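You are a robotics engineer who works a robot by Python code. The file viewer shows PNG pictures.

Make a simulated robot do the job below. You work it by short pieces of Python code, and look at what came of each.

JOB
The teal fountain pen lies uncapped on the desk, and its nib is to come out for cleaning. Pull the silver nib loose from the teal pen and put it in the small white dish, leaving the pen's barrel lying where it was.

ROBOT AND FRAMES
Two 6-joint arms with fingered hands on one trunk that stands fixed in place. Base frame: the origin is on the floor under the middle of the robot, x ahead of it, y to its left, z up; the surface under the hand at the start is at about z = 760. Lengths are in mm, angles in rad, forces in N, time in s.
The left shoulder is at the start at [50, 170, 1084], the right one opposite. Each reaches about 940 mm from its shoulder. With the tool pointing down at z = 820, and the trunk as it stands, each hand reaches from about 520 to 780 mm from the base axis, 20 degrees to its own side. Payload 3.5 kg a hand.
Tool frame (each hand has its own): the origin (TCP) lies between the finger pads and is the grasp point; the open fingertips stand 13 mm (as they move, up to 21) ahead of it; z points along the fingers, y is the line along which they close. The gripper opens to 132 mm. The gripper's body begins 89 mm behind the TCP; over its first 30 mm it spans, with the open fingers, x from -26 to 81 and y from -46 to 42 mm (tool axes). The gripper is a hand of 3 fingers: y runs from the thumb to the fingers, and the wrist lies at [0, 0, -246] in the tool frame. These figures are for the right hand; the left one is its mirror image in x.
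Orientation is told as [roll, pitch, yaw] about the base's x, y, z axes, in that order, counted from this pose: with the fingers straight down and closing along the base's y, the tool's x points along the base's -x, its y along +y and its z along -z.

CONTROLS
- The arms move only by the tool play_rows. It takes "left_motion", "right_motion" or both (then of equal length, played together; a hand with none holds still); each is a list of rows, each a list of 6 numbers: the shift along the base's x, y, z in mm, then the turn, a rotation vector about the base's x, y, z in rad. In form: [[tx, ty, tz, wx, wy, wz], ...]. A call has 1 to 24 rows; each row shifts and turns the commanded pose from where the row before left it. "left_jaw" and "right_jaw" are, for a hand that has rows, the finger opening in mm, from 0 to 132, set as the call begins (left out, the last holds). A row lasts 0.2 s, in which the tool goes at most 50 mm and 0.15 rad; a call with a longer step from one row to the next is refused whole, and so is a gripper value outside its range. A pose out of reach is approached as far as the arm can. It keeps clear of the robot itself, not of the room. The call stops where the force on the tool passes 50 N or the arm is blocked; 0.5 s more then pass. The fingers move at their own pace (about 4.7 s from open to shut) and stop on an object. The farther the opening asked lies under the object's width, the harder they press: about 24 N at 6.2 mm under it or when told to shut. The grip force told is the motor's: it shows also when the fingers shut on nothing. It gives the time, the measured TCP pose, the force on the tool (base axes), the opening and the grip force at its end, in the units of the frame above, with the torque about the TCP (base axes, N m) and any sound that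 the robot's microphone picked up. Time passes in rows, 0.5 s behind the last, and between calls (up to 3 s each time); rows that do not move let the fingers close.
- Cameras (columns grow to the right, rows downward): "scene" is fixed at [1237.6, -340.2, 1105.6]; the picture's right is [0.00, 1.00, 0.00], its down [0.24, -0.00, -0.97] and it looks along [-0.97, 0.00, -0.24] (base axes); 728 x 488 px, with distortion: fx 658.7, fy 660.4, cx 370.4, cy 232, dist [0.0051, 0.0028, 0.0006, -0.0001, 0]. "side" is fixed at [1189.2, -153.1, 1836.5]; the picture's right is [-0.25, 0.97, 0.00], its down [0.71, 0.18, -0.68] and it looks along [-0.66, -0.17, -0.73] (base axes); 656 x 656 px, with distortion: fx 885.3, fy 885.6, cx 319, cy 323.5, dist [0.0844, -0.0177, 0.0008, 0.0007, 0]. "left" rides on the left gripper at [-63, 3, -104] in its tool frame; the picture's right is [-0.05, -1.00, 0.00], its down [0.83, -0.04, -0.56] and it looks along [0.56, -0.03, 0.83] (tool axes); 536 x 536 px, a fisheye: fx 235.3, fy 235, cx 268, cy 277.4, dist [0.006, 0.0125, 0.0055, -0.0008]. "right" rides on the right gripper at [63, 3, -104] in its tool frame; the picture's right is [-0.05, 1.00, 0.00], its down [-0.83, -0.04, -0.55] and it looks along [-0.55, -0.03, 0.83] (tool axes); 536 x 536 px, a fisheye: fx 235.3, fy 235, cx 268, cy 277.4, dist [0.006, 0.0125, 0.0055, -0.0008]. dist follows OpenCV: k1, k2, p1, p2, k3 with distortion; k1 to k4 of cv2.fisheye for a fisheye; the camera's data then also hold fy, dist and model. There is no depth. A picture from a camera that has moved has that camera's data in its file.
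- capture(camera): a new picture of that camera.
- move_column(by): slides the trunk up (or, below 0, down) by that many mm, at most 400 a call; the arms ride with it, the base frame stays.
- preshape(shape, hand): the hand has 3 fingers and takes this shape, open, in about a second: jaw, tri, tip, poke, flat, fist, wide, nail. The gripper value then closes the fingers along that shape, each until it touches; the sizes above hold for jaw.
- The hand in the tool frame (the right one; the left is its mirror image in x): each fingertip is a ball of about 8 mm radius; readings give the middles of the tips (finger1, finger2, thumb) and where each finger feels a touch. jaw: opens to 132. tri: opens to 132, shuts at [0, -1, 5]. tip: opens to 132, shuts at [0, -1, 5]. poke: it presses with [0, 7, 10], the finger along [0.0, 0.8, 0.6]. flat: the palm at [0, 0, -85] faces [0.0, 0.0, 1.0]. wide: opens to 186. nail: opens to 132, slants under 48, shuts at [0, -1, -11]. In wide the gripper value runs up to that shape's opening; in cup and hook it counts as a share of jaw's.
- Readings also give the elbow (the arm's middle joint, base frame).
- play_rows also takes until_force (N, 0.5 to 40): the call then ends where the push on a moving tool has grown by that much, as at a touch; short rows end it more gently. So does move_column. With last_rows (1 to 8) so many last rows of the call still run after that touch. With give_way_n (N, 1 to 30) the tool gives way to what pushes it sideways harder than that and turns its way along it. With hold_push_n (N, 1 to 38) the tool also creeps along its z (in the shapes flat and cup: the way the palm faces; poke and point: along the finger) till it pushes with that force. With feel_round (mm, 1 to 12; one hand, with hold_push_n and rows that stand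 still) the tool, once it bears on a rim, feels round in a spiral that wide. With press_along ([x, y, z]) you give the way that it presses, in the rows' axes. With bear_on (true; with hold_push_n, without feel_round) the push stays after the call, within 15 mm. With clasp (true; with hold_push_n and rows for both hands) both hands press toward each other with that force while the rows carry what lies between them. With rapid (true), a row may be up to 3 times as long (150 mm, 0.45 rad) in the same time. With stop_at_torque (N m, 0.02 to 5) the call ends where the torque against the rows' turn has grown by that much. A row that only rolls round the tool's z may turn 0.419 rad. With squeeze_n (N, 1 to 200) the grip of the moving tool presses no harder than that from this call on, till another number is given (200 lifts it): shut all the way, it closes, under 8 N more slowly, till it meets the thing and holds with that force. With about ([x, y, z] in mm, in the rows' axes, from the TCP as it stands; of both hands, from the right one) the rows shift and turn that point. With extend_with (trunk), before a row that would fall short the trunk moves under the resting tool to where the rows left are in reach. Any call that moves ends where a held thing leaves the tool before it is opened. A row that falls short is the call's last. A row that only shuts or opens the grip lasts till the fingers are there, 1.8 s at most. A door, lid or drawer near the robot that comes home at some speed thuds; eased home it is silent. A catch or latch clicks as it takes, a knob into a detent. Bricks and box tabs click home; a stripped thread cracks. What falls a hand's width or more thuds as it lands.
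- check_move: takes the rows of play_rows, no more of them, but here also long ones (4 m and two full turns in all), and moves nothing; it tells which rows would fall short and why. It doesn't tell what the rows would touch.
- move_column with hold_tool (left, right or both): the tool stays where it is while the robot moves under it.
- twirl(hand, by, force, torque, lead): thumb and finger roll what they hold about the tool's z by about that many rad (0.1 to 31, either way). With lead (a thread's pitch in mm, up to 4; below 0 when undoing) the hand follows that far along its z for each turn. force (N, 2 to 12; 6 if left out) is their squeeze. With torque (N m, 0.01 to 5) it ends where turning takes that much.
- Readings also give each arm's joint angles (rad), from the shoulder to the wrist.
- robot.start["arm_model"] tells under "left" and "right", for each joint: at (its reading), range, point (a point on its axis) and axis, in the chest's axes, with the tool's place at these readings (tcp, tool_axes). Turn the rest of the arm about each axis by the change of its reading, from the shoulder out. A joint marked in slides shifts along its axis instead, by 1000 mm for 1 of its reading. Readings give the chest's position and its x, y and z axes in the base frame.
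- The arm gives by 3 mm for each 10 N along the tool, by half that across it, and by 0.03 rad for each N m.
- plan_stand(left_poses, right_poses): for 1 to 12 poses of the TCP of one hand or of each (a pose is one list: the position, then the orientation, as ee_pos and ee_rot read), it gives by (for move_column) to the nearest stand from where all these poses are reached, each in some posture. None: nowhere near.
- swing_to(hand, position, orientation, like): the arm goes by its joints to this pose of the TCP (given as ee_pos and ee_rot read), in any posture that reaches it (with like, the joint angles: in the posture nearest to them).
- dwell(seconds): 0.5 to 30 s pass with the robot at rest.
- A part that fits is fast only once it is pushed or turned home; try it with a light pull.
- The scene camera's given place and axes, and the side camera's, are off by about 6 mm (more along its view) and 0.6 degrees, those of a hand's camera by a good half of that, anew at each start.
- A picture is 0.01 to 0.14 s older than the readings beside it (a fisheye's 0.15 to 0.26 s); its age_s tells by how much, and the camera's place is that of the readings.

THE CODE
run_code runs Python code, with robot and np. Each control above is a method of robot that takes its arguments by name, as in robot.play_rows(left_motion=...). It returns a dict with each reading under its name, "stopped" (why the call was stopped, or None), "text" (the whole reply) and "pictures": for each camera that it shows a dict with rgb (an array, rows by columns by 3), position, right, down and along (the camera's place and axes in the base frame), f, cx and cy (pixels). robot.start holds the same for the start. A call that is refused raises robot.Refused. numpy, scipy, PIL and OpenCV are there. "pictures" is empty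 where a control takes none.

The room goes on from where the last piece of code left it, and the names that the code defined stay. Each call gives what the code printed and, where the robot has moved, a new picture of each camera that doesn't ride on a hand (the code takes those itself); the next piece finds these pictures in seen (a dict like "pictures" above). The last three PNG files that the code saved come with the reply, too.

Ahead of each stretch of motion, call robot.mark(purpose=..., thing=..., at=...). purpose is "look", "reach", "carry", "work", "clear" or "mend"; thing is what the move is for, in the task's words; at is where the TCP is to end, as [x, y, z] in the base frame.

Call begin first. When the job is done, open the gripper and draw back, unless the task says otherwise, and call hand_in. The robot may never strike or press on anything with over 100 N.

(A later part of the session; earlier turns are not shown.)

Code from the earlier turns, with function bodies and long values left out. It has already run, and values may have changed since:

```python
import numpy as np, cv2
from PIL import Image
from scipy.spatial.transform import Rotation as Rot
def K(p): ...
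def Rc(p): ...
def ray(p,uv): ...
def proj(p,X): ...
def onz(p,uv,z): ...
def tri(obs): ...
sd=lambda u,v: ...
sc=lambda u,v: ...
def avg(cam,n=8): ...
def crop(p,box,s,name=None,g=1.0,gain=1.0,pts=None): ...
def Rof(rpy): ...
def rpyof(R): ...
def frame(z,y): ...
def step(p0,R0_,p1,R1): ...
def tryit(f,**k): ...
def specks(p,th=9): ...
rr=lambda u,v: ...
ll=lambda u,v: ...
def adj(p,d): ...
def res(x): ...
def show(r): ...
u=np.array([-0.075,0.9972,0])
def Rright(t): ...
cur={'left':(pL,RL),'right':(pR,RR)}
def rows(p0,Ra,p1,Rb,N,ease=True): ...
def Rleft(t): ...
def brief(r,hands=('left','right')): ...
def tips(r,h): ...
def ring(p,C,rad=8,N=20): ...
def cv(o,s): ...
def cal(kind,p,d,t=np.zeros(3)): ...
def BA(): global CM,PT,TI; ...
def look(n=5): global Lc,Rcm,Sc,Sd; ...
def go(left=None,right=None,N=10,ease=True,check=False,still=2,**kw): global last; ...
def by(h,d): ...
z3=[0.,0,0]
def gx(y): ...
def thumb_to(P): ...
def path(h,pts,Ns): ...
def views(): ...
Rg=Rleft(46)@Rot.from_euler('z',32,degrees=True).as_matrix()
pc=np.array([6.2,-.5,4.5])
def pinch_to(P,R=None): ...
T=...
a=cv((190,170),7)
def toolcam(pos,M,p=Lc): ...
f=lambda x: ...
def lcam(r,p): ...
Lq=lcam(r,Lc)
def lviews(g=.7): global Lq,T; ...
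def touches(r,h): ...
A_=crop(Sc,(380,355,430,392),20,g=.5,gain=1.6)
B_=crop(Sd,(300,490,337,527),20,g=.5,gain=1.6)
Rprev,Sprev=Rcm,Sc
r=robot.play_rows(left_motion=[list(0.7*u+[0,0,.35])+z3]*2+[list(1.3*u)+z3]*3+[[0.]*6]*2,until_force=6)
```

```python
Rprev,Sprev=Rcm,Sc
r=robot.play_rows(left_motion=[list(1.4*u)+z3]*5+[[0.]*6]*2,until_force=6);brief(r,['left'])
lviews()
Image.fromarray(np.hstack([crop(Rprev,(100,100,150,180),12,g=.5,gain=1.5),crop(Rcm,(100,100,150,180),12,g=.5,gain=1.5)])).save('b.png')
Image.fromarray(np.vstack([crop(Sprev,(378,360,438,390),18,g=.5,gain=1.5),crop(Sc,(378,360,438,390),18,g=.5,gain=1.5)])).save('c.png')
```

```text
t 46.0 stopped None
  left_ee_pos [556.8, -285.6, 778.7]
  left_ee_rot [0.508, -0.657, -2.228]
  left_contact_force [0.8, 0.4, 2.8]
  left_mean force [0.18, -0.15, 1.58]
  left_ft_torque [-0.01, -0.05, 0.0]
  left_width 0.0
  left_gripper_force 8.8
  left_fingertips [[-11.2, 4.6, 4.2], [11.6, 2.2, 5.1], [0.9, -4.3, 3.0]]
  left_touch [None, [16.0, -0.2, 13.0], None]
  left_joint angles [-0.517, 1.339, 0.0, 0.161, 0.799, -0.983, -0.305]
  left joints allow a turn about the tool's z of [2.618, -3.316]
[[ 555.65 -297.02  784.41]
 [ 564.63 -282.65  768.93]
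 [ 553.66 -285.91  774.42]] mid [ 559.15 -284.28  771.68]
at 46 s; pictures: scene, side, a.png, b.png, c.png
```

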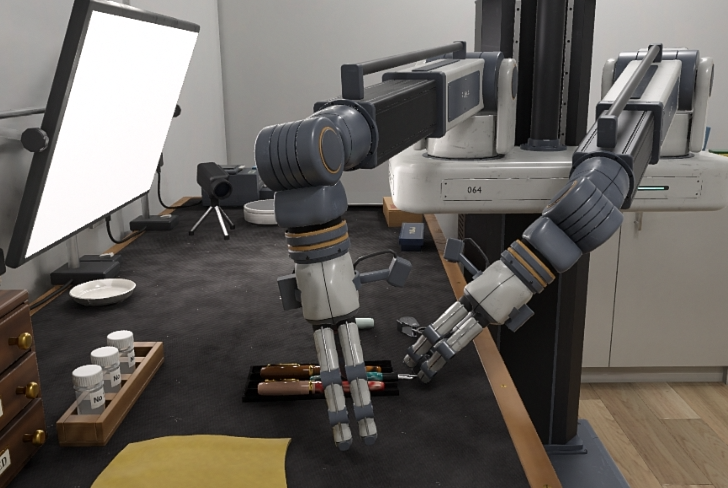

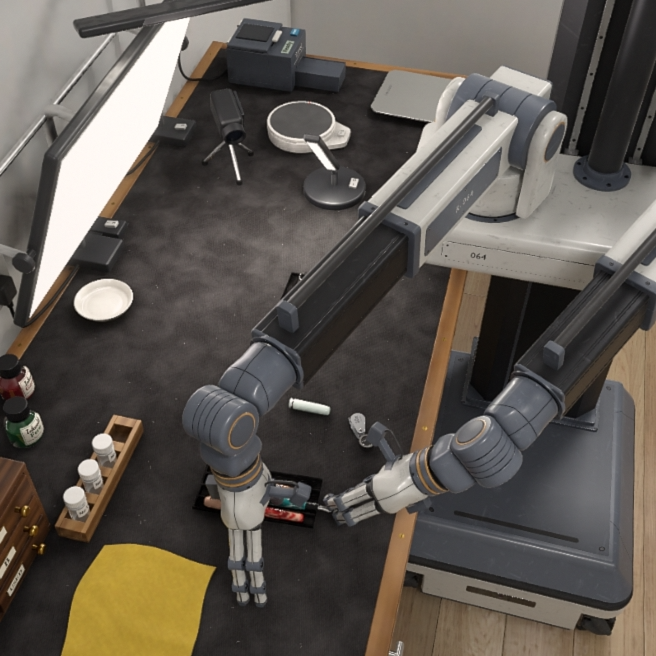

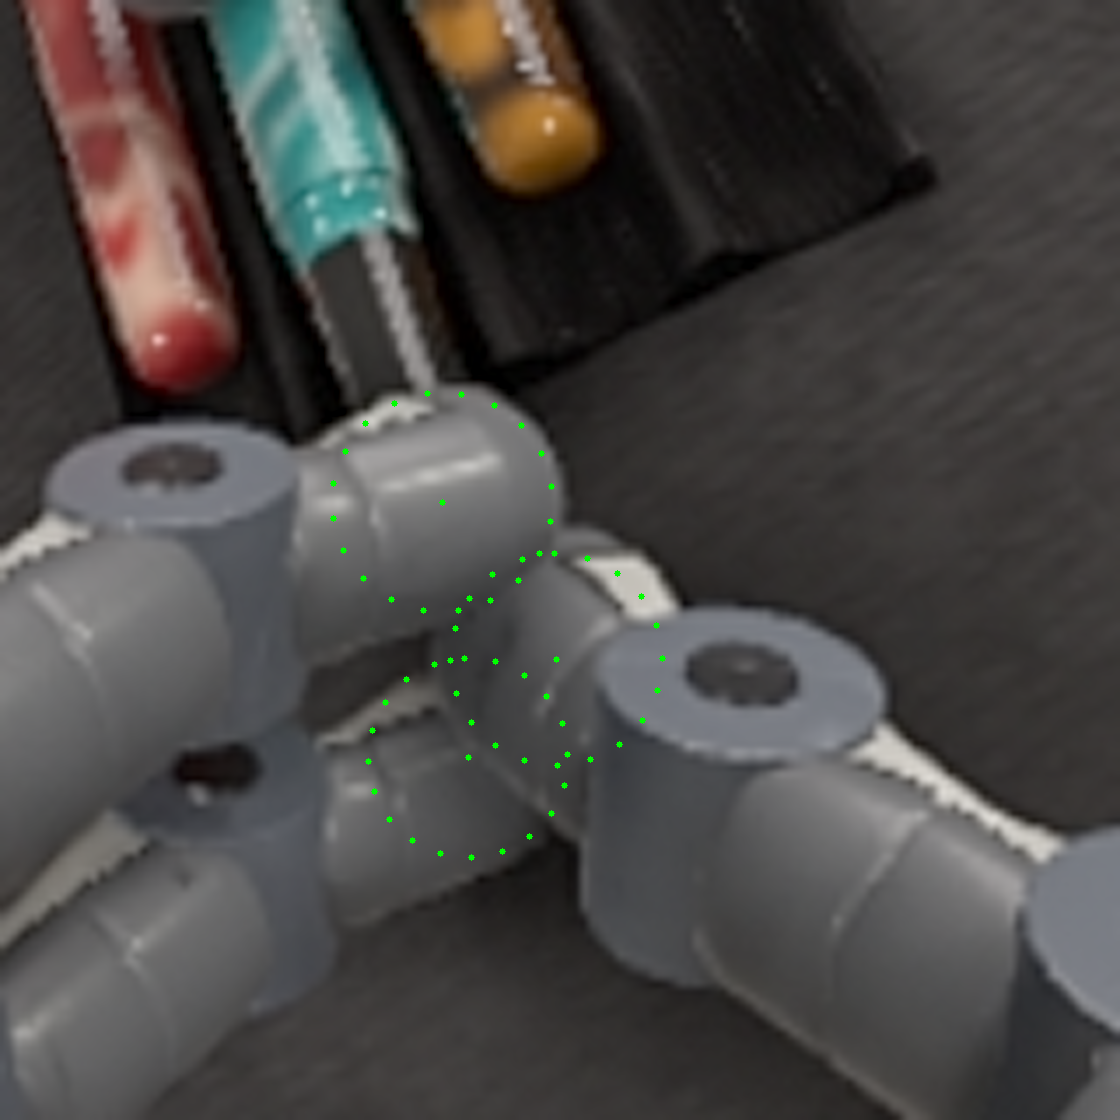

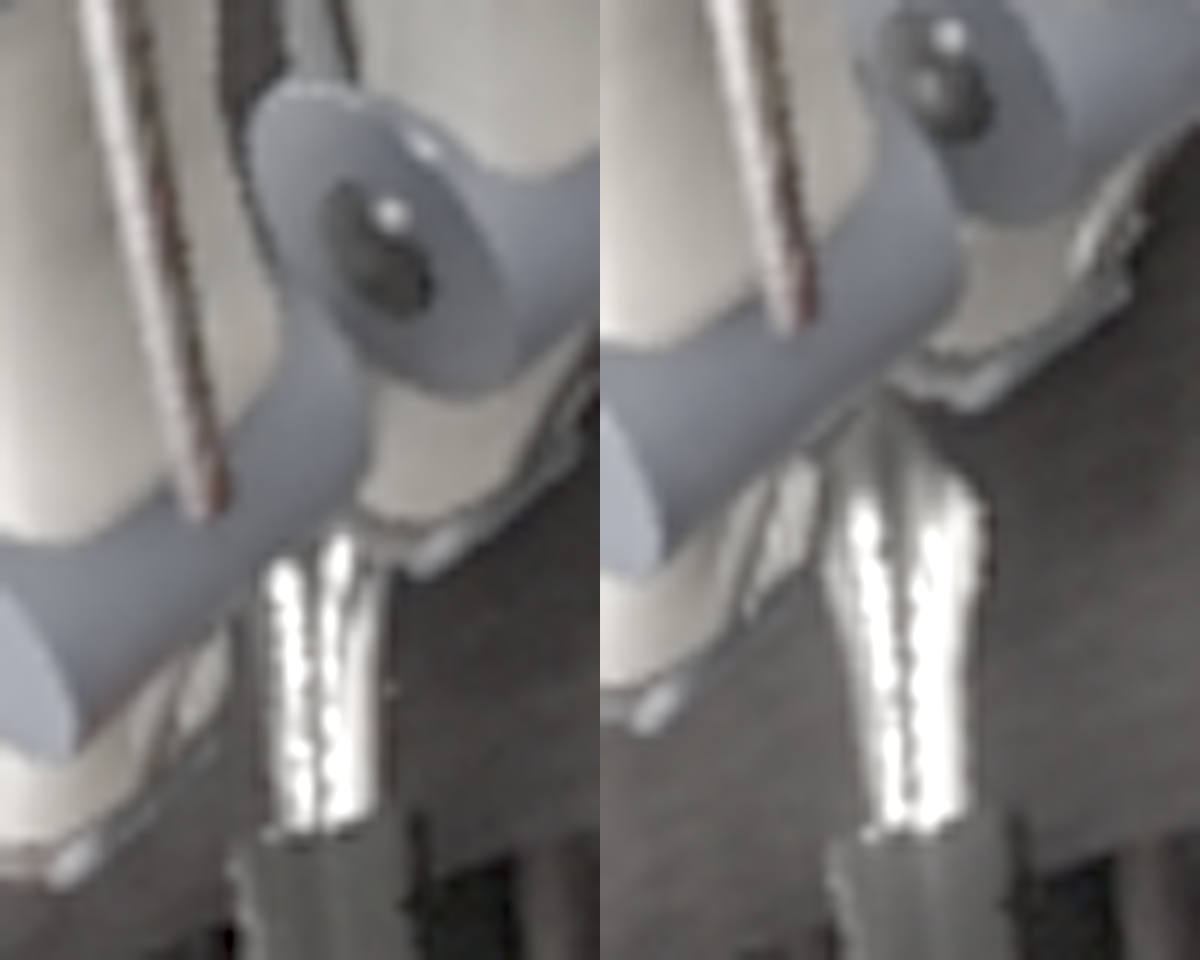

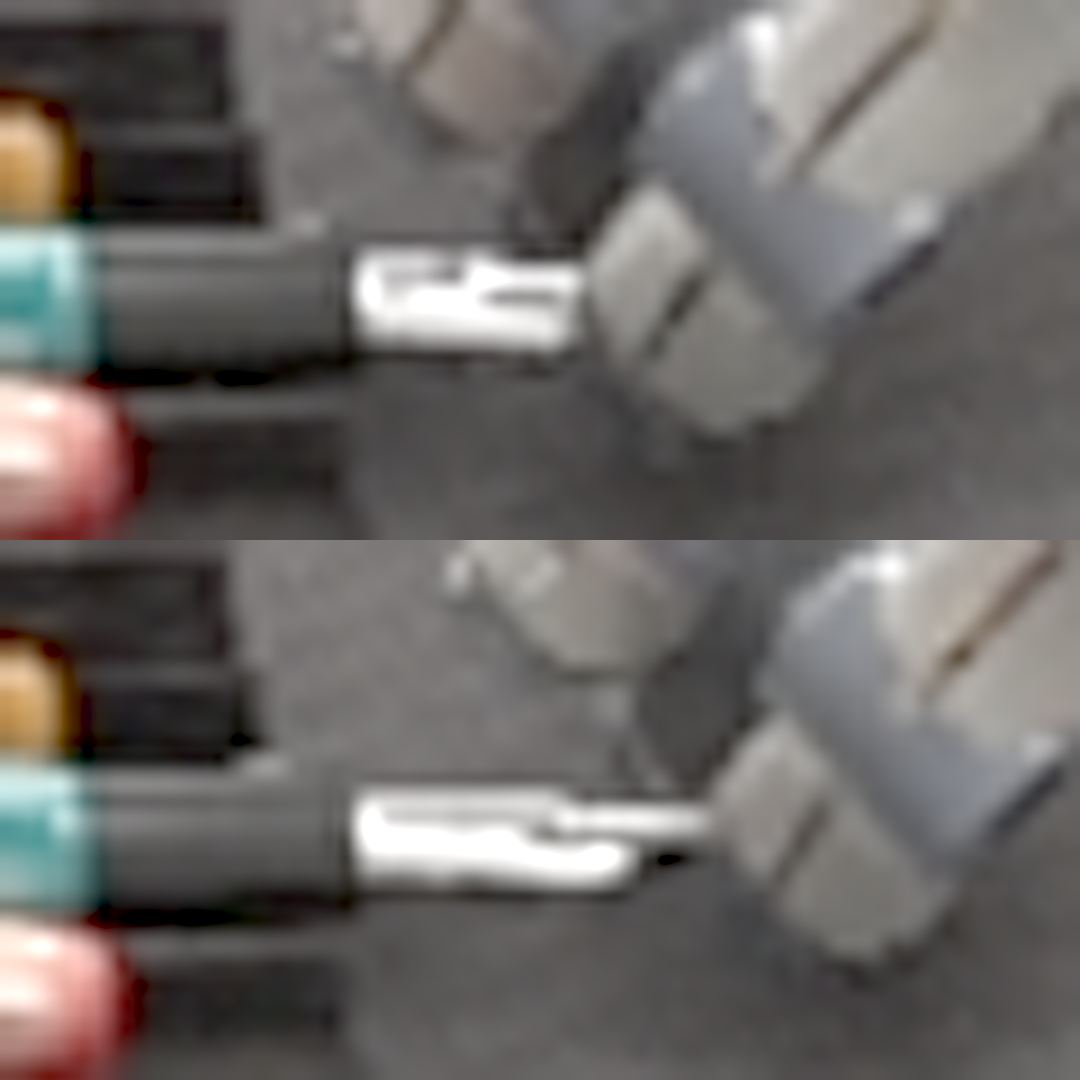

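```python
robot.mark(purpose='mend',thing='silver nib',at=[557.5,-301.5,779.5])
r=robot.play_rows(left_motion=[[0,0,1.2,0,0,0]]*2+[[0.]*6],left_jaw=13);brief(r,['left'])
pnow=np.array(r['left_ee_pos']);Pc=pnow+Rg@pc
Rg2=Rleft(53)@Rot.from_euler('z',33,degrees=True).as_matrix()
cur['left']=(pnow,Rg)
r=go(left=pinch_to(Pc-16*u+[0,0,-0.5],Rg2),N=6,until_force=2.5);brief(r,['left'])
lviews()
```

```text
t 47.1 stopped None
  left_ee_pos [556.3, -286.5, 780.7]
  left_ee_rot [0.506, -0.657, -2.227]
  left_contact_force [0.7, 0.7, 0.9]
  left_ft_torque [0.03, 0.01, 0.0]
  left_width 12.4
  left_gripper_force 0.2
  left_fingertips [[-12.0, 13.7, 5.8], [12.7, 15.0, 5.3], [-0.3, -15.1, 4.2]]
  left_touch [None, None, [5.4, -17.2, 14.8]]
  left_joint angles [-0.517, 1.34, 0.0, 0.161, 0.798, -0.984, -0.302]
  left joints allow a turn about the tool's z of [2.618, -3.316]
t 49.2 stopped None
  left_ee_pos [558.2, -300.2, 779.5]
  left_ee_rot [0.628, -0.734, -2.316]
  left_contact_force [0.5, -1.1, 1.6]
  left_mean force [-0.15, 0.42, 2.1]
  left_ft_torque [-0.01, 0.01, 0.0]
  left_width 12.1
  left_gripper_force 0.0
  left_fingertips [[-12.0, 13.7, 5.8], [12.7, 15.0, 5.3], [-0.3, -15.1, 4.2]]
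  left_touch [None, None, [4.5, -15.7, 13.3]]
  left_joint angles [-0.51, 1.3, 0.0, 0.164, 0.967, -0.941, -0.443]
  left joints allow a turn about the tool's z of [2.443, -3.316]
[[ 564.33 -314.92  790.03]
 [ 577.86 -301.39  774.35]
 [ 545.31 -299.79  770.59]] mid [ 561.58 -300.59  772.47]
at 49 s; pictures: scene, side, a.png, b.png, c.png
```

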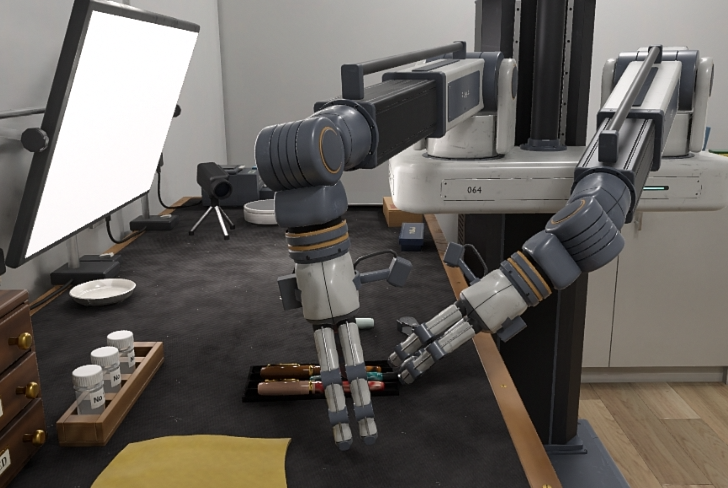

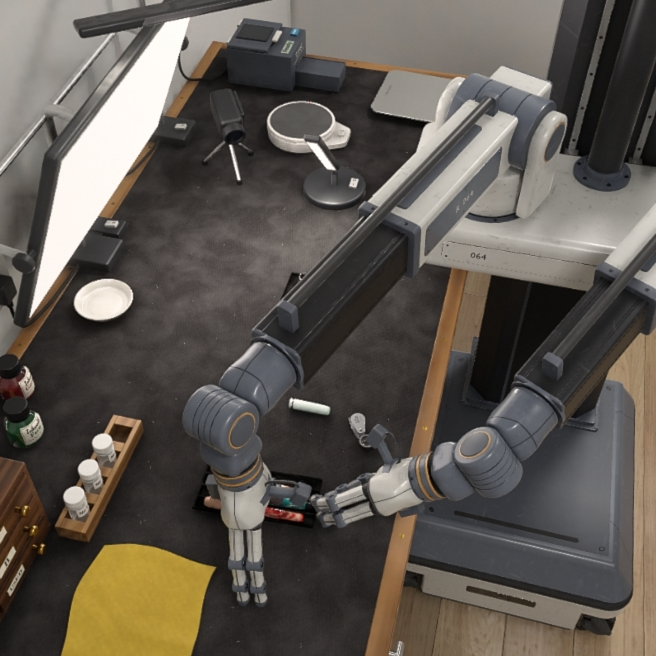

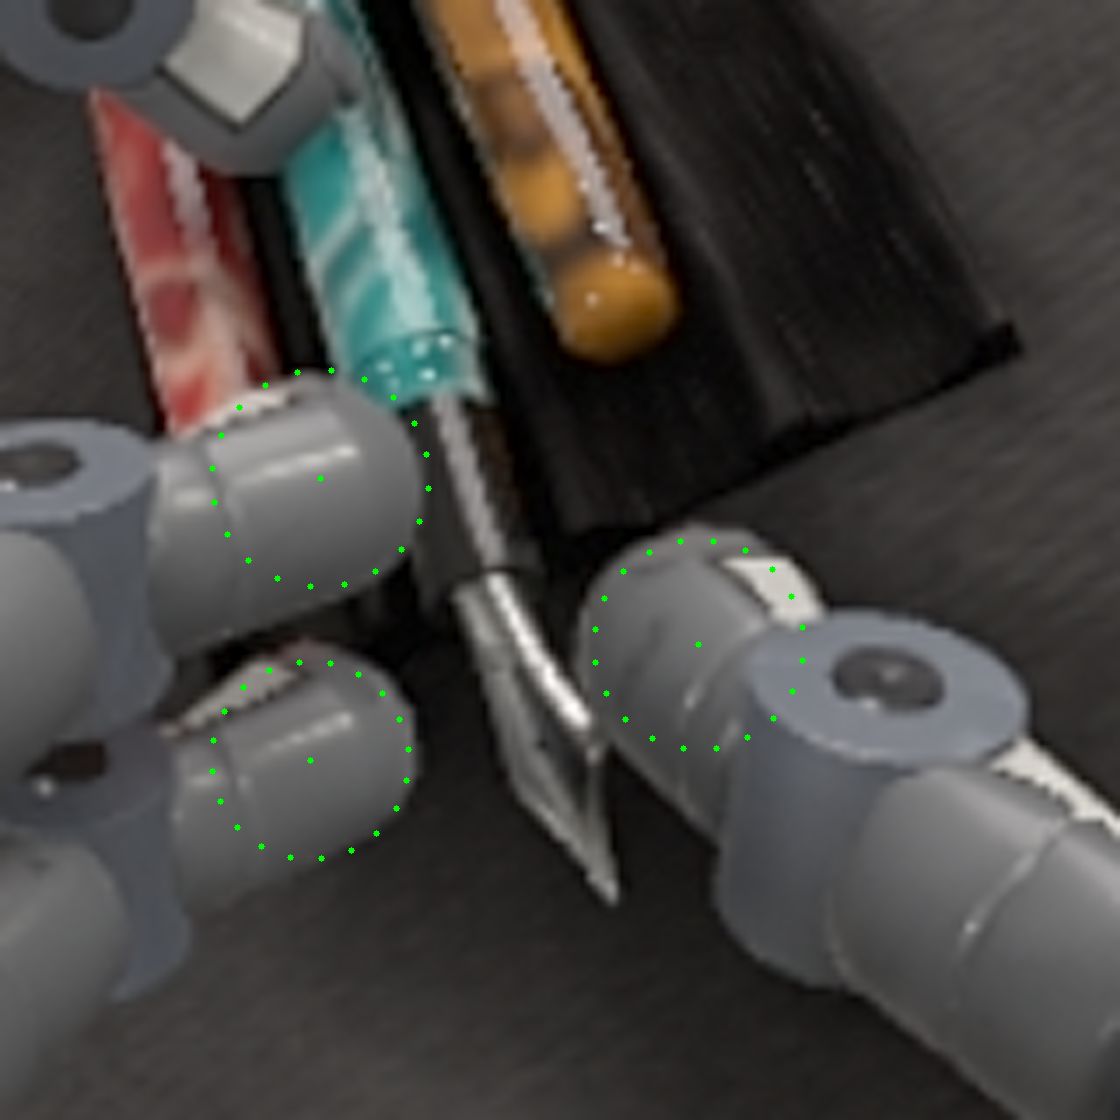

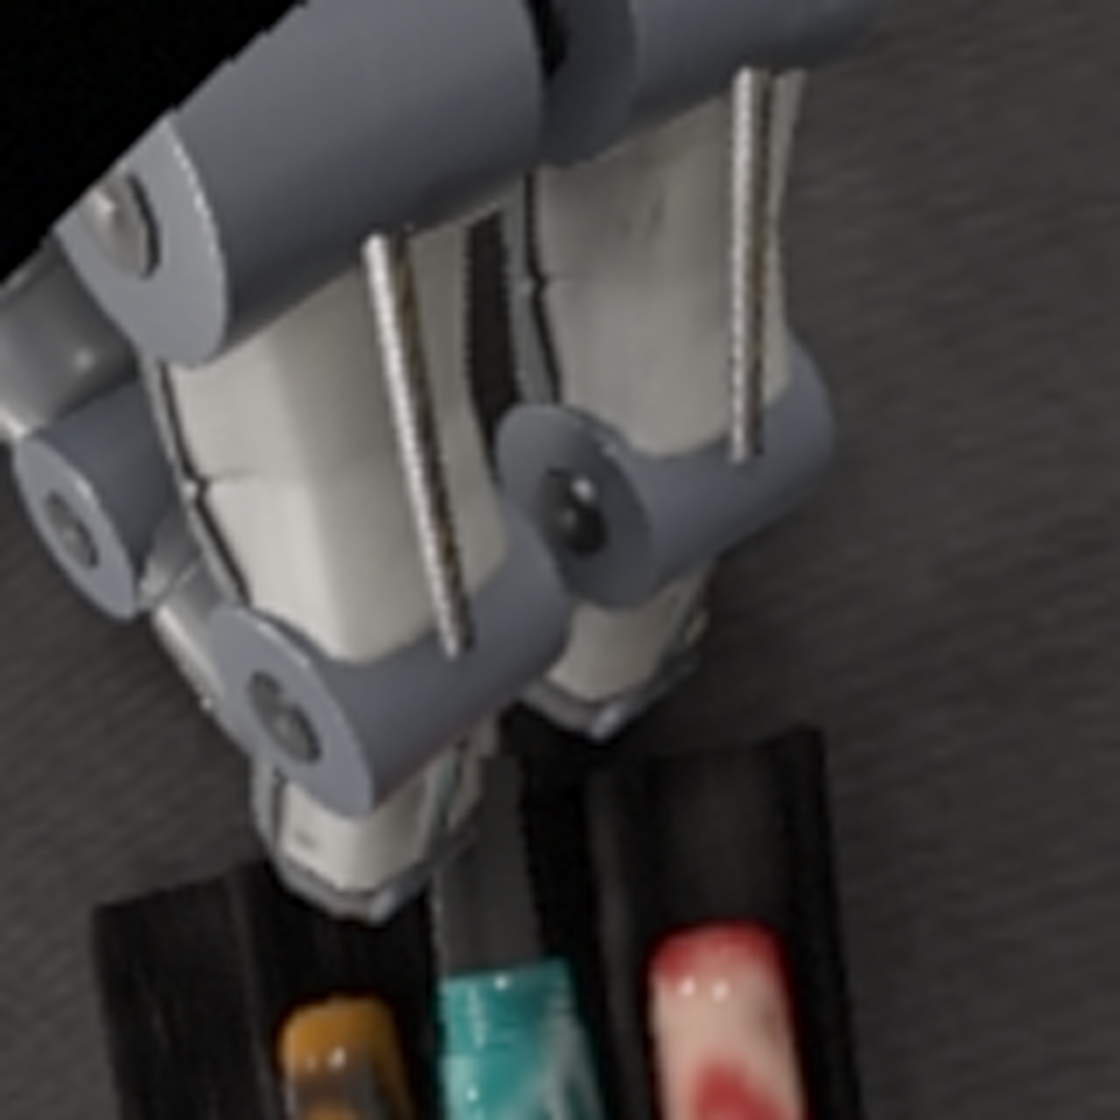

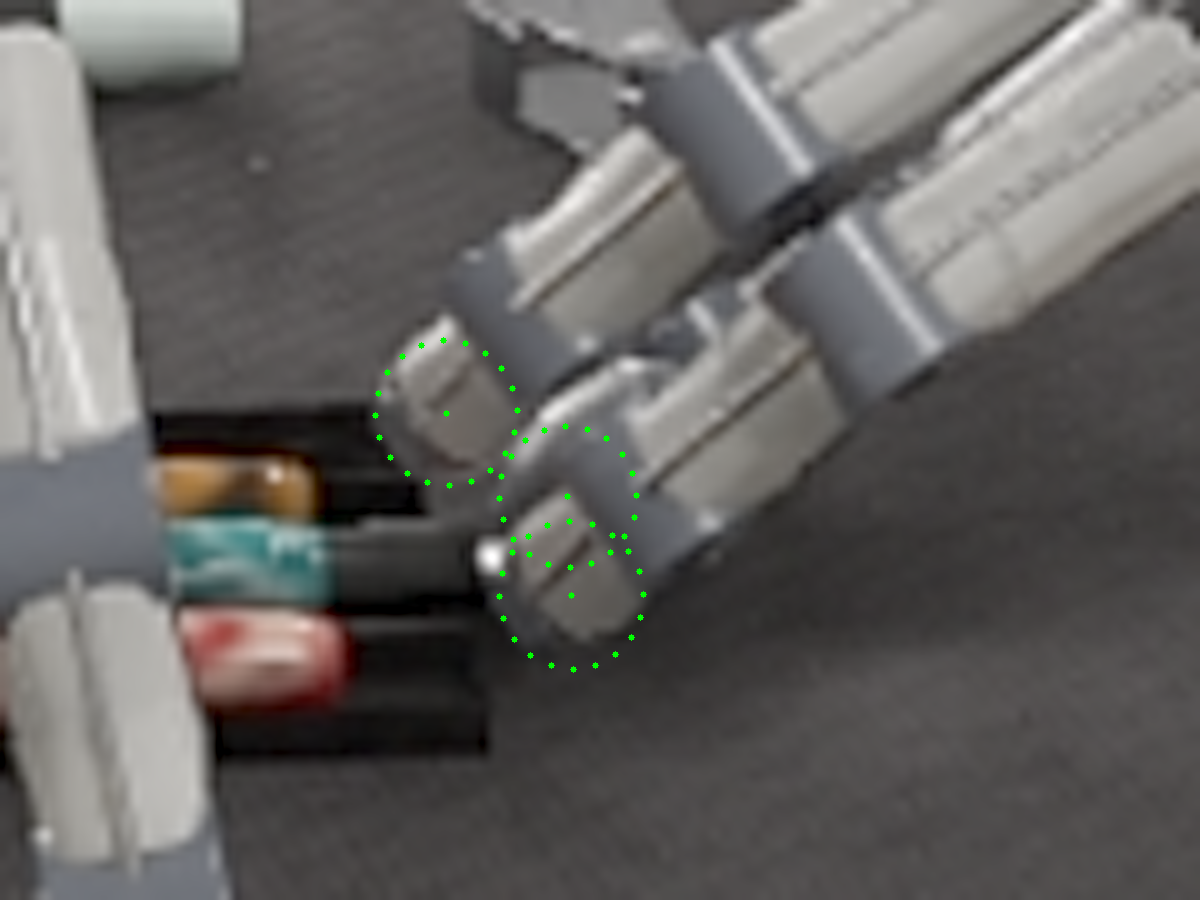

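```python
for k,uv,z in [('sh-',(607,742),770.5),('sh+',(512,785),770.5),('base',(478,582),772.4),('tip',(616,903),772)]: print(k,onz(Lq,a(*uv),z))
mid=(T[1]+T[2])/2; sh=(onz(Lq,a(607,742),770.5)+onz(Lq,a(512,785),770.5))/2
d=sh-5.5*u-mid; print(d); d[:2]*=0.8; d[2]=-1.0
r=robot.play_rows(left_motion=[list(d/2)+z3]*2+[[0.]*6]*2,left_jaw=5,squeeze_n=4);brief(r,['left'])
lviews()
```

```text
sh- [ 554.39 -295.06  770.5 ]
sh+ [ 562.79 -294.56  770.5 ]
base [ 560.84 -311.28  772.4 ]
tip [ 556.41 -282.31  772.  ]
[-2.58  0.29 -1.97]
t 50.3 stopped None
  left_ee_pos [555.8, -302.1, 778.1]
  left_ee_rot [0.628, -0.734, -2.316]
  left_contact_force [-0.1, -0.1, -0.2]
  left_mean force [-0.23, 0.18, 0.0]
  left_ft_torque [-0.01, 0.04, -0.02]
  left_width 6.0
  left_gripper_force 0.2
  left_fingertips [[-12.1, 11.7, 4.7], [12.8, 9.9, 5.6], [-0.3, -11.9, 4.3]]
  left_joint angles [-0.513, 1.299, 0.0, 0.162, 0.967, -0.935, -0.443]
  left joints allow a turn about the tool's z of [2.443, -3.316]
[[ 560.09 -315.48  788.49]
 [ 571.13 -302.15  770.48]
 [ 545.67 -302.6   770.53]] mid [ 558.4  -302.37  770.5 ]
at 50 s; pictures: scene, side, a.png, b.png, c.png
```

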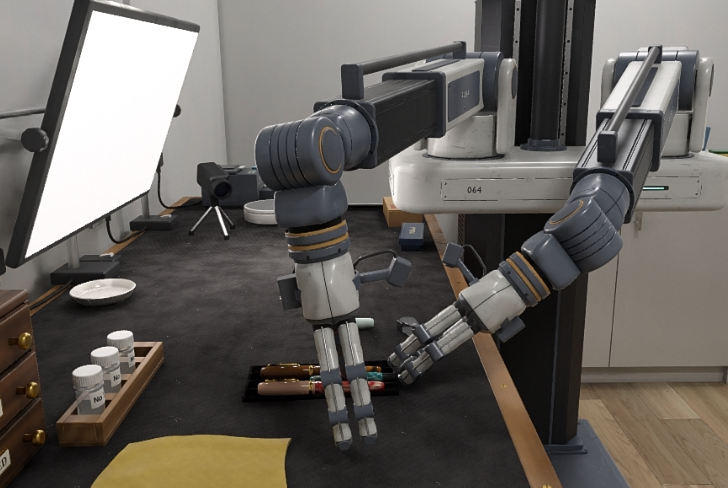

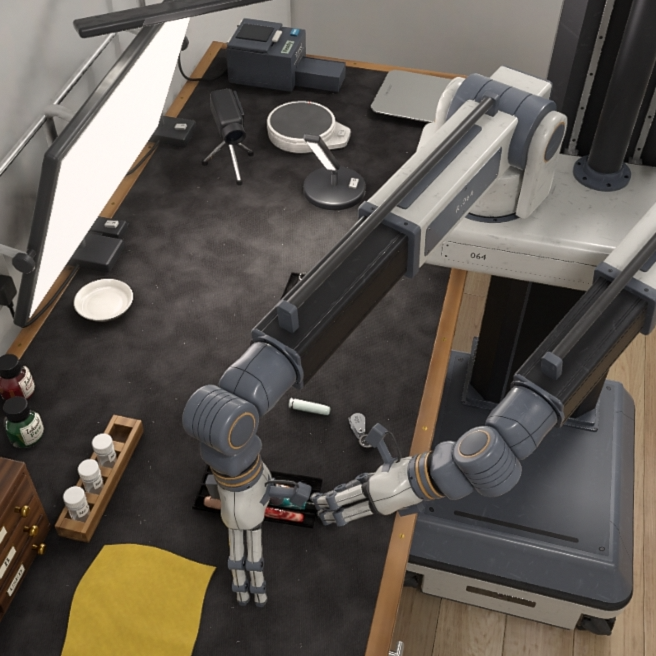

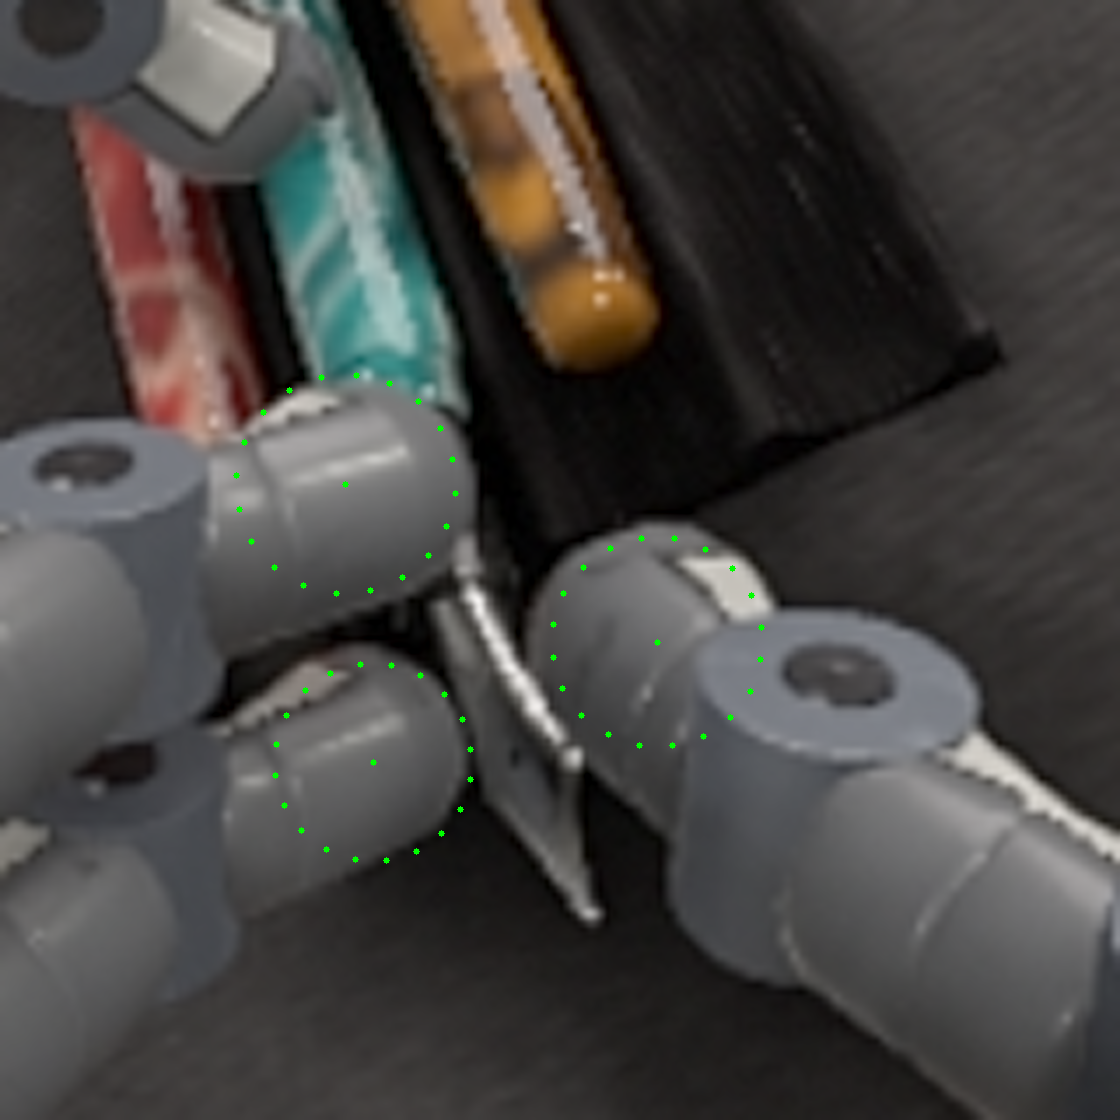

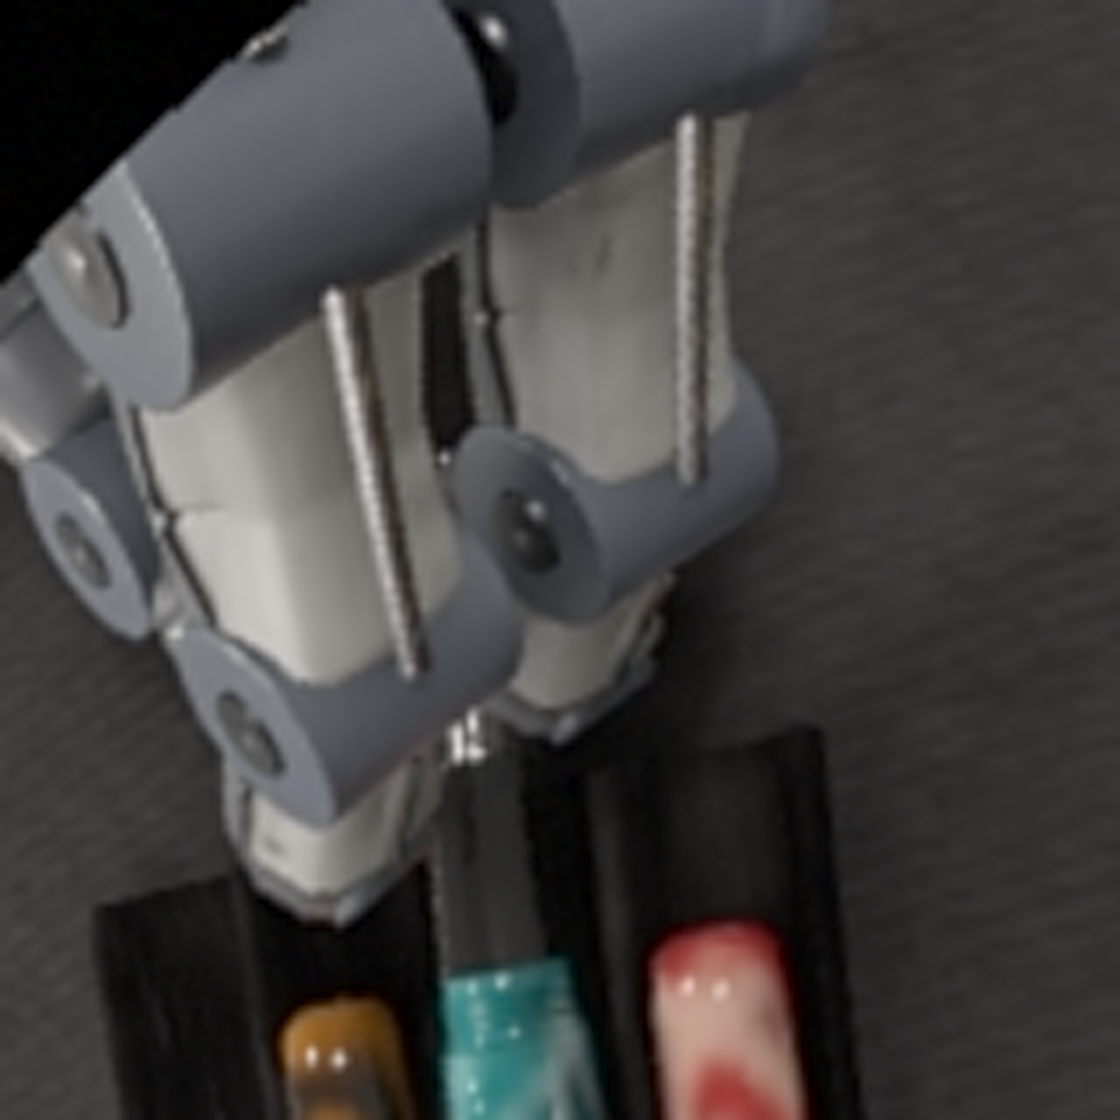

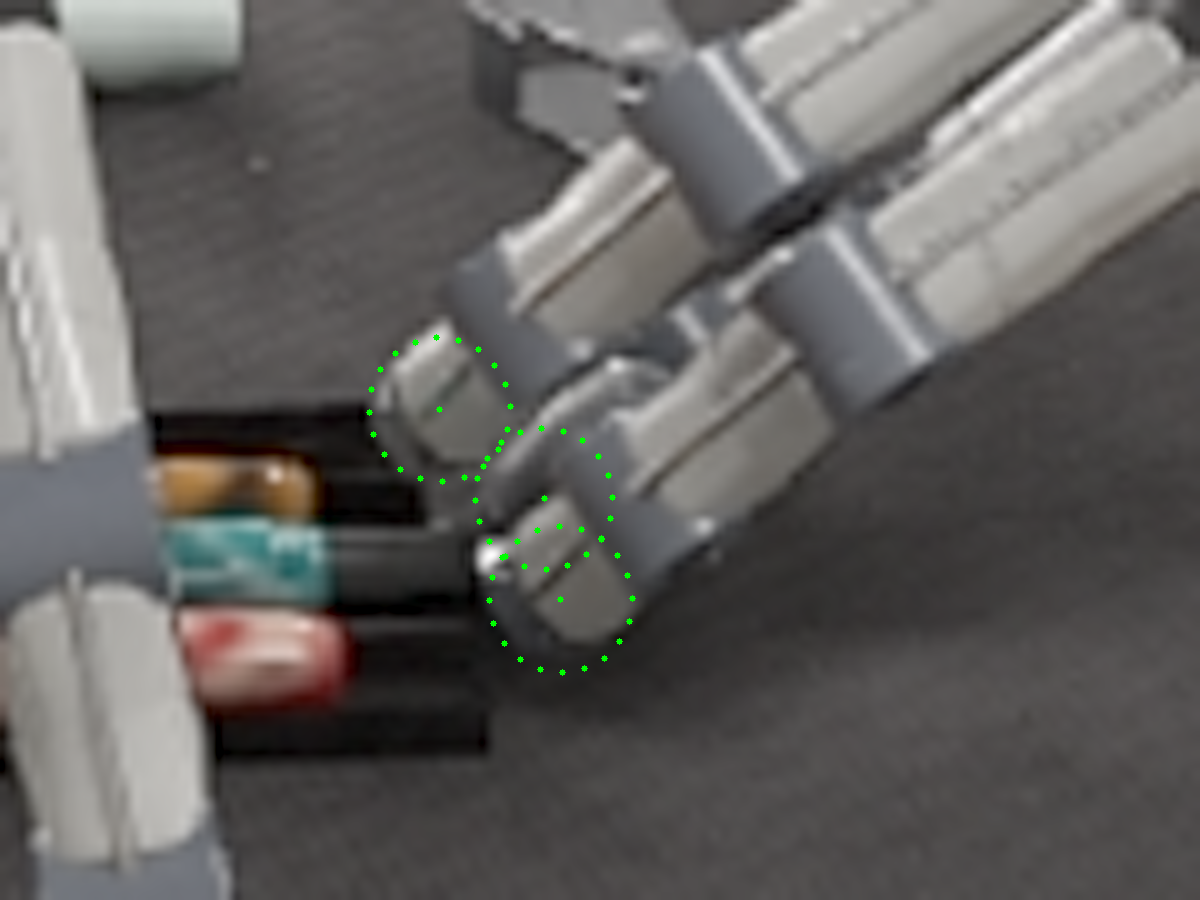

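```python
r=robot.play_rows(left_motion=[[0,0,-.4,0,0,0]]+[[0.]*6]*4,left_jaw=0,squeeze_n=3.5);brief(r)
lviews()
print([None if t is None else t-c_ for t,c_ in zip(touches(r,'left'),T)])
```

```text
t 52.1 stopped None
  left_ee_pos [555.9, -301.9, 778.4]
  left_ee_rot [0.631, -0.734, -2.316]
  left_contact_force [1.3, -0.4, 1.2]
  left_mean force [0.94, -0.33, 1.5]
  left_ft_torque [-0.01, -0.01, 0.01]
  left_width 0.0
  left_gripper_force 2.9
  left_fingertips [[-12.3, 5.4, 4.3], [11.9, 7.8, 6.0], [-0.2, -5.7, 2.5]]
  left_touch [None, [10.9, 1.4, 7.8], [4.9, -4.8, 6.4]]
  left_joint angles [-0.513, 1.299, 0.0, 0.162, 0.967, -0.935, -0.443]
  right_ee_pos [643.7, -364.9, 788.6]
  right_ee_rot [0.051, 0.175, -1.488]
  right_contact_force [0.1, 0.4, 9.0]
  right_mean force [0.49, 0.35, 8.44]
  right_still pressing with 8
  right_ft_torque [-0.07, 0.6, -0.05]
  right_width 131.8
  right_gripper_force 0.1
  right_fingertips [[12.7, 74.0, 4.9], [-12.3, 73.3, 5.5], [0.2, -75.5, 3.9]]
  right_touch [None, None, [-1.9, -78.9, 10.7]]
  right_joint angles [0.386, 1.487, 0.0, 0.213, 0.178, -1.522, -0.476]
  left joints allow a turn about the tool's z of [2.443, -3.316]
[[ 554.65 -313.43  786.43]
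 [ 569.01 -302.2   770.25]
 [ 551.06 -302.54  774.54]] mid [ 560.03 -302.37  772.39]
[None, array([-5.9 , -0.34, -3.21]), array([ 3.6 , -0.56, -5.36])]
at 52 s; pictures: scene, side, a.png, b.png, c.png
```

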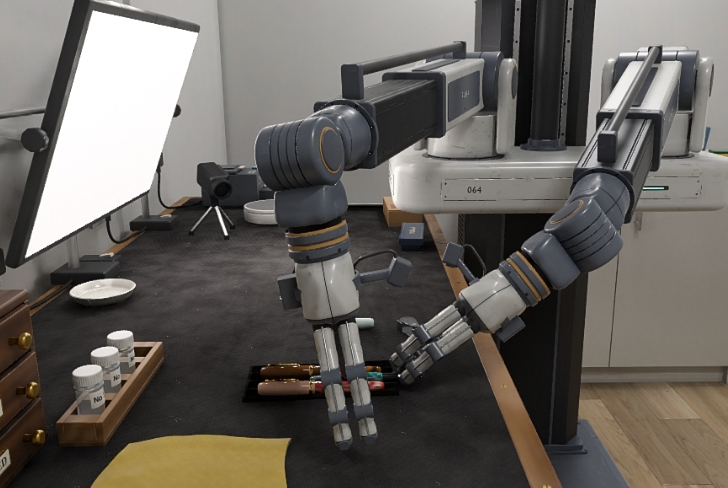

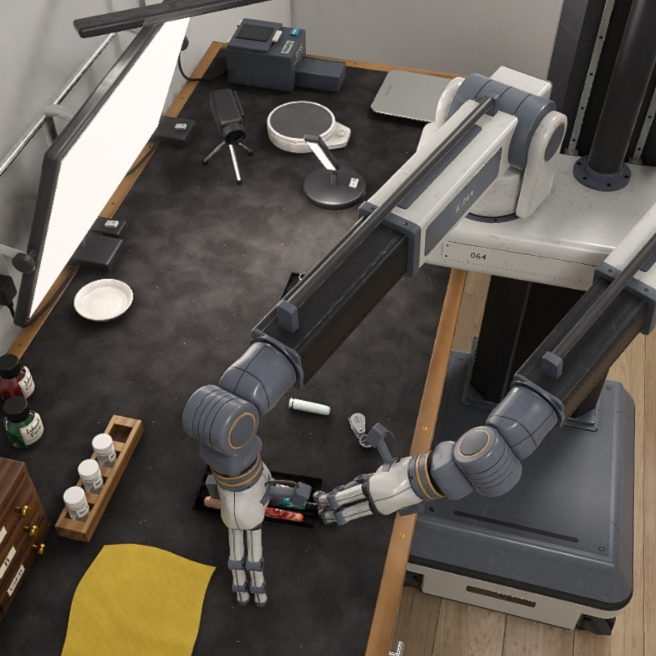

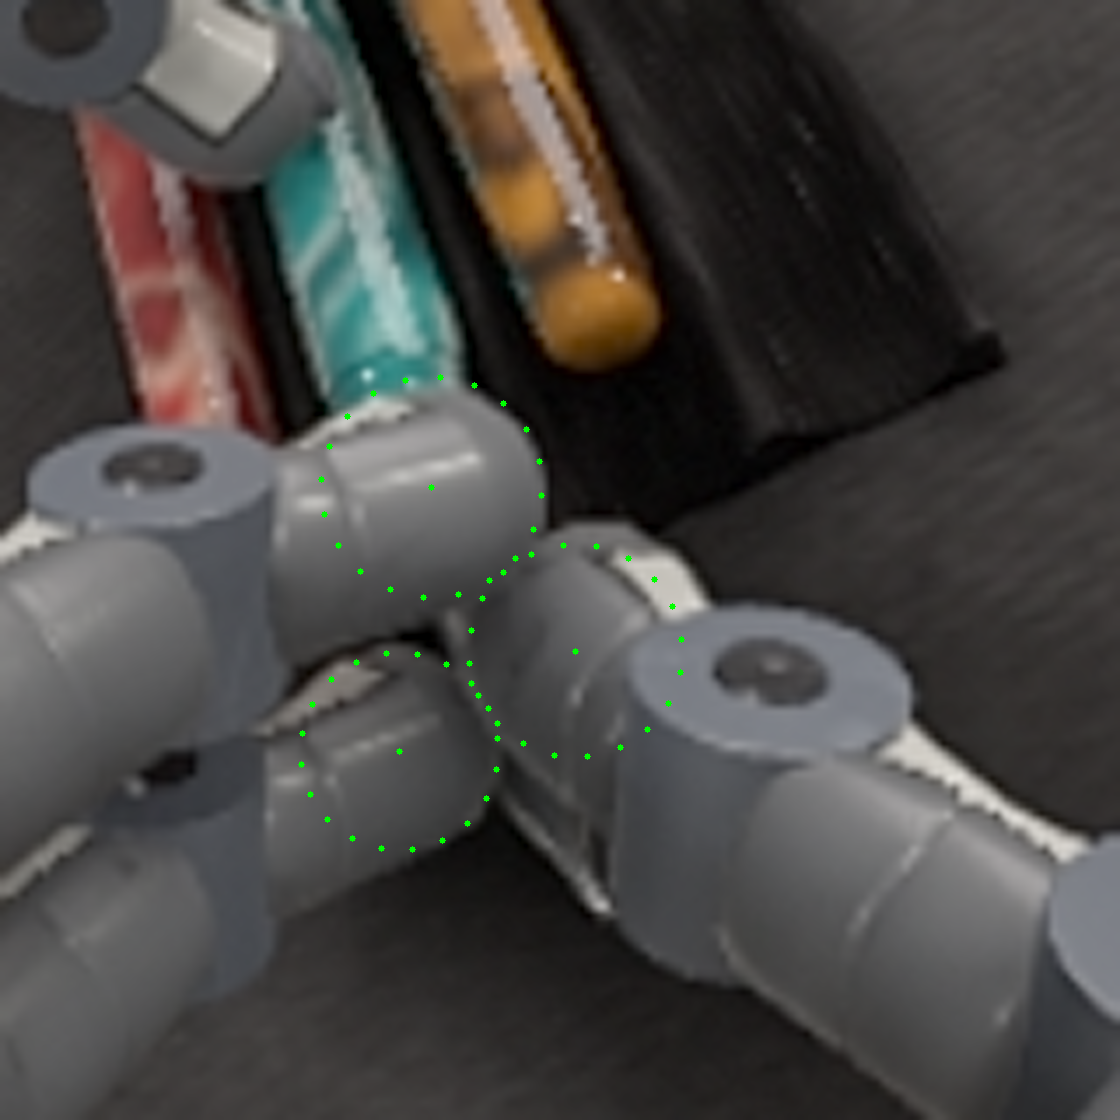

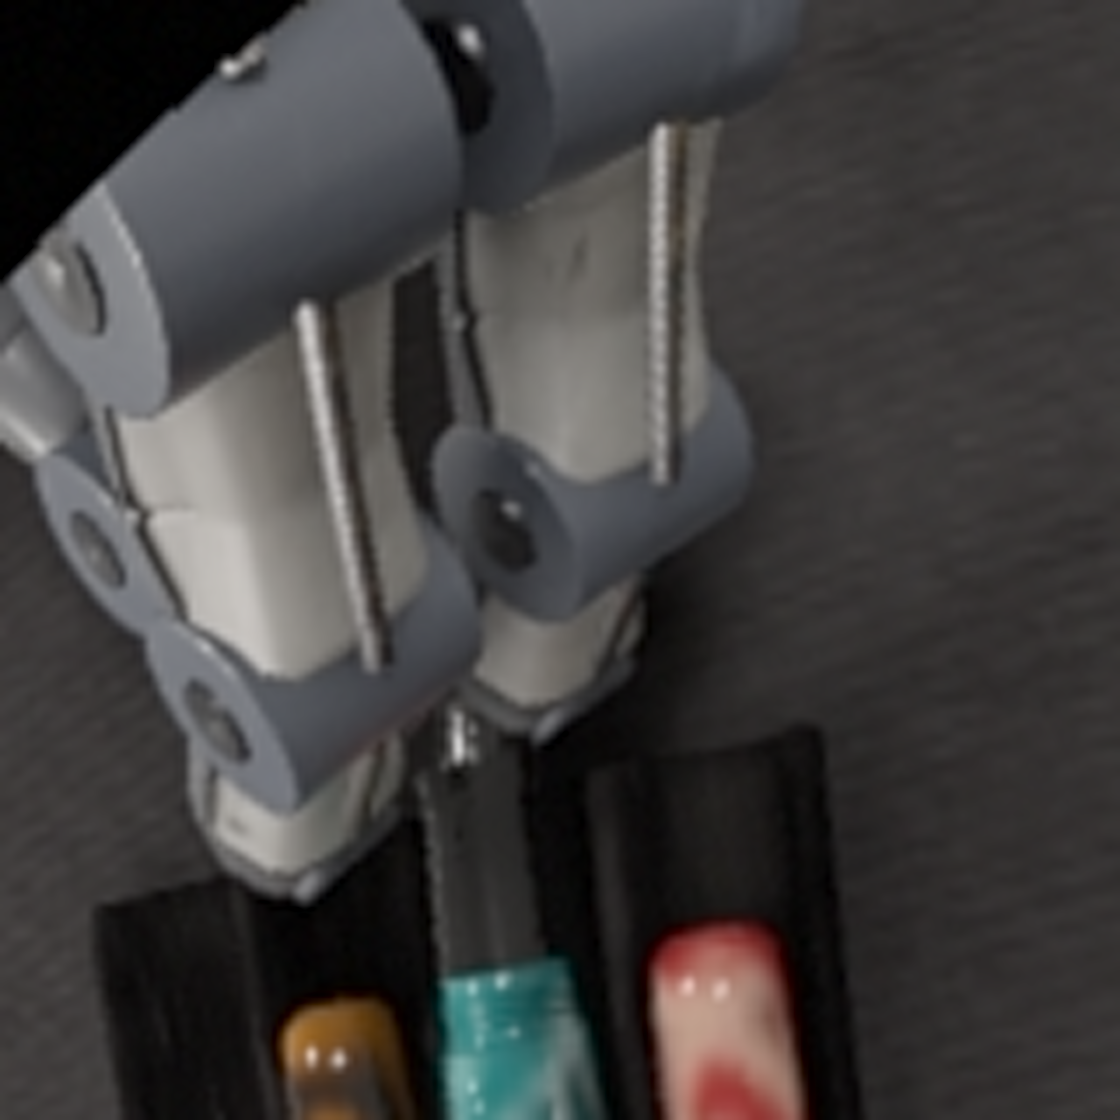

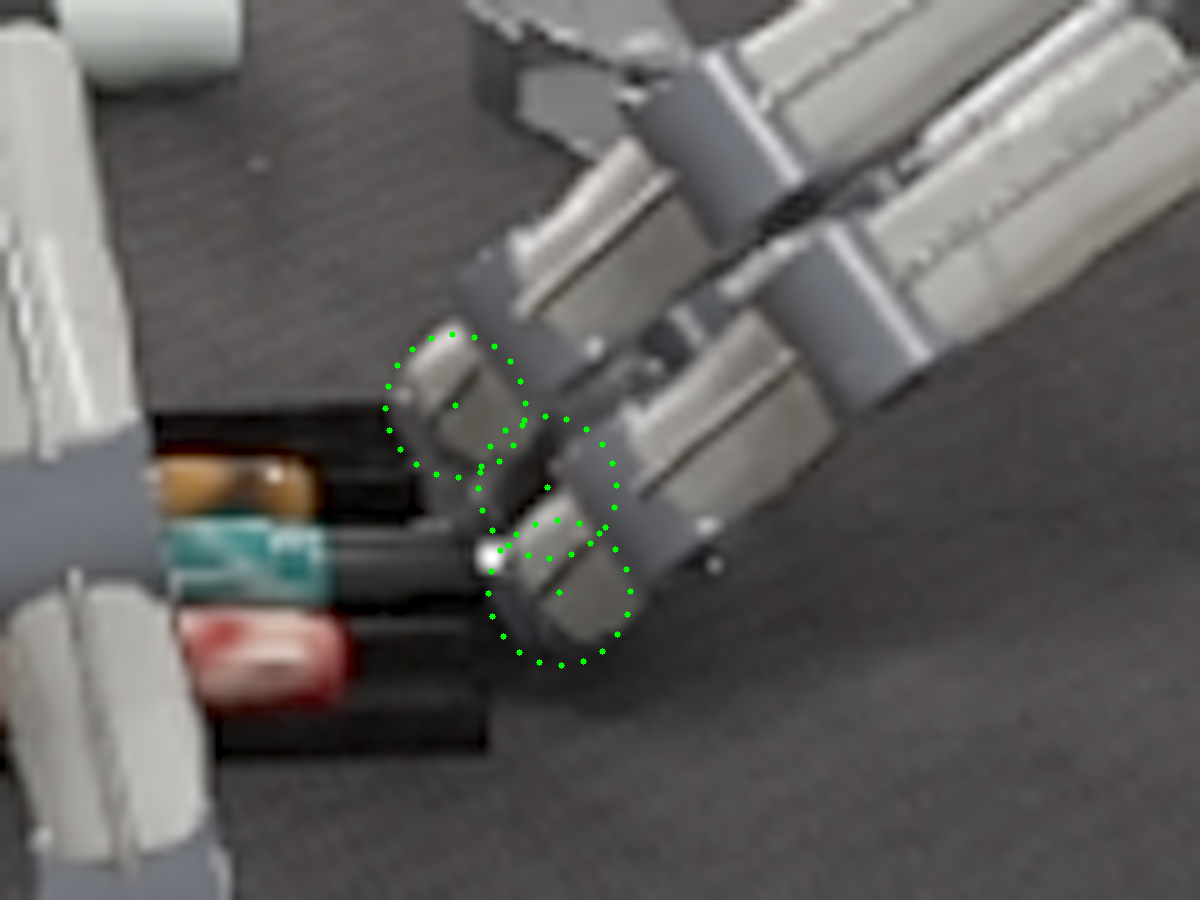

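```python
robot.mark(purpose='work',thing='silver nib',at=list(map(float,np.array(r['left_ee_pos'])+20*u)))
Rprev,Sprev=Rcm,Sc
r=robot.play_rows(left_motion=[list(0.8*u+[.25,0,.1])+z3]*2+[list(1.4*u)+z3]*6+[[0.]*6]*2,until_force=6);brief(r,['left'])
lviews();print([None if t is None else t-c_ for t,c_ in zip(touches(r,'left'),T)])
def cmp():
    Image.fromarray(np.hstack([crop(Rprev,(100,100,150,180),12,g=.5,gain=1.5),crop(Rcm,(100,100,150,180),12,g=.5,gain=1.5)])).save('b.png')
    Image.fromarray(np.vstack([crop(Sprev,(378,360,448,390),16,g=.5,gain=1.5),crop(Sc,(378,360,448,390),16,g=.5,gain=1.5)])).save('c.png')
cmp()
```

```text
t 54.5 stopped None
  left_ee_pos [555.0, -292.4, 778.2]
  left_ee_rot [0.627, -0.735, -2.315]
  left_contact_force [1.6, 0.3, 1.8]
  left_mean force [1.01, -0.28, 0.97]
  left_ft_torque [0.01, 0.0, 0.01]
  left_width 0.0
  left_gripper_force 3.5
  left_fingertips [[-12.6, 5.2, 5.0], [11.6, 4.8, 5.0], [-0.2, -5.7, 2.5]]
  left_touch [None, [8.5, -0.3, 8.0], None]
  left_joint angles [-0.497, 1.297, 0.0, 0.157, 0.969, -0.948, -0.456]
  left joints allow a turn about the tool's z of [2.443, -3.316]
[[ 553.47 -304.61  785.91]
 [ 565.29 -291.3   769.51]
 [ 550.14 -293.02  774.35]] mid [ 557.72 -292.16  771.93]
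[None, array([-5.76, -2.76, -1.94]), None]
at 55 s; pictures: scene, side, a.png, b.png, c.png
```

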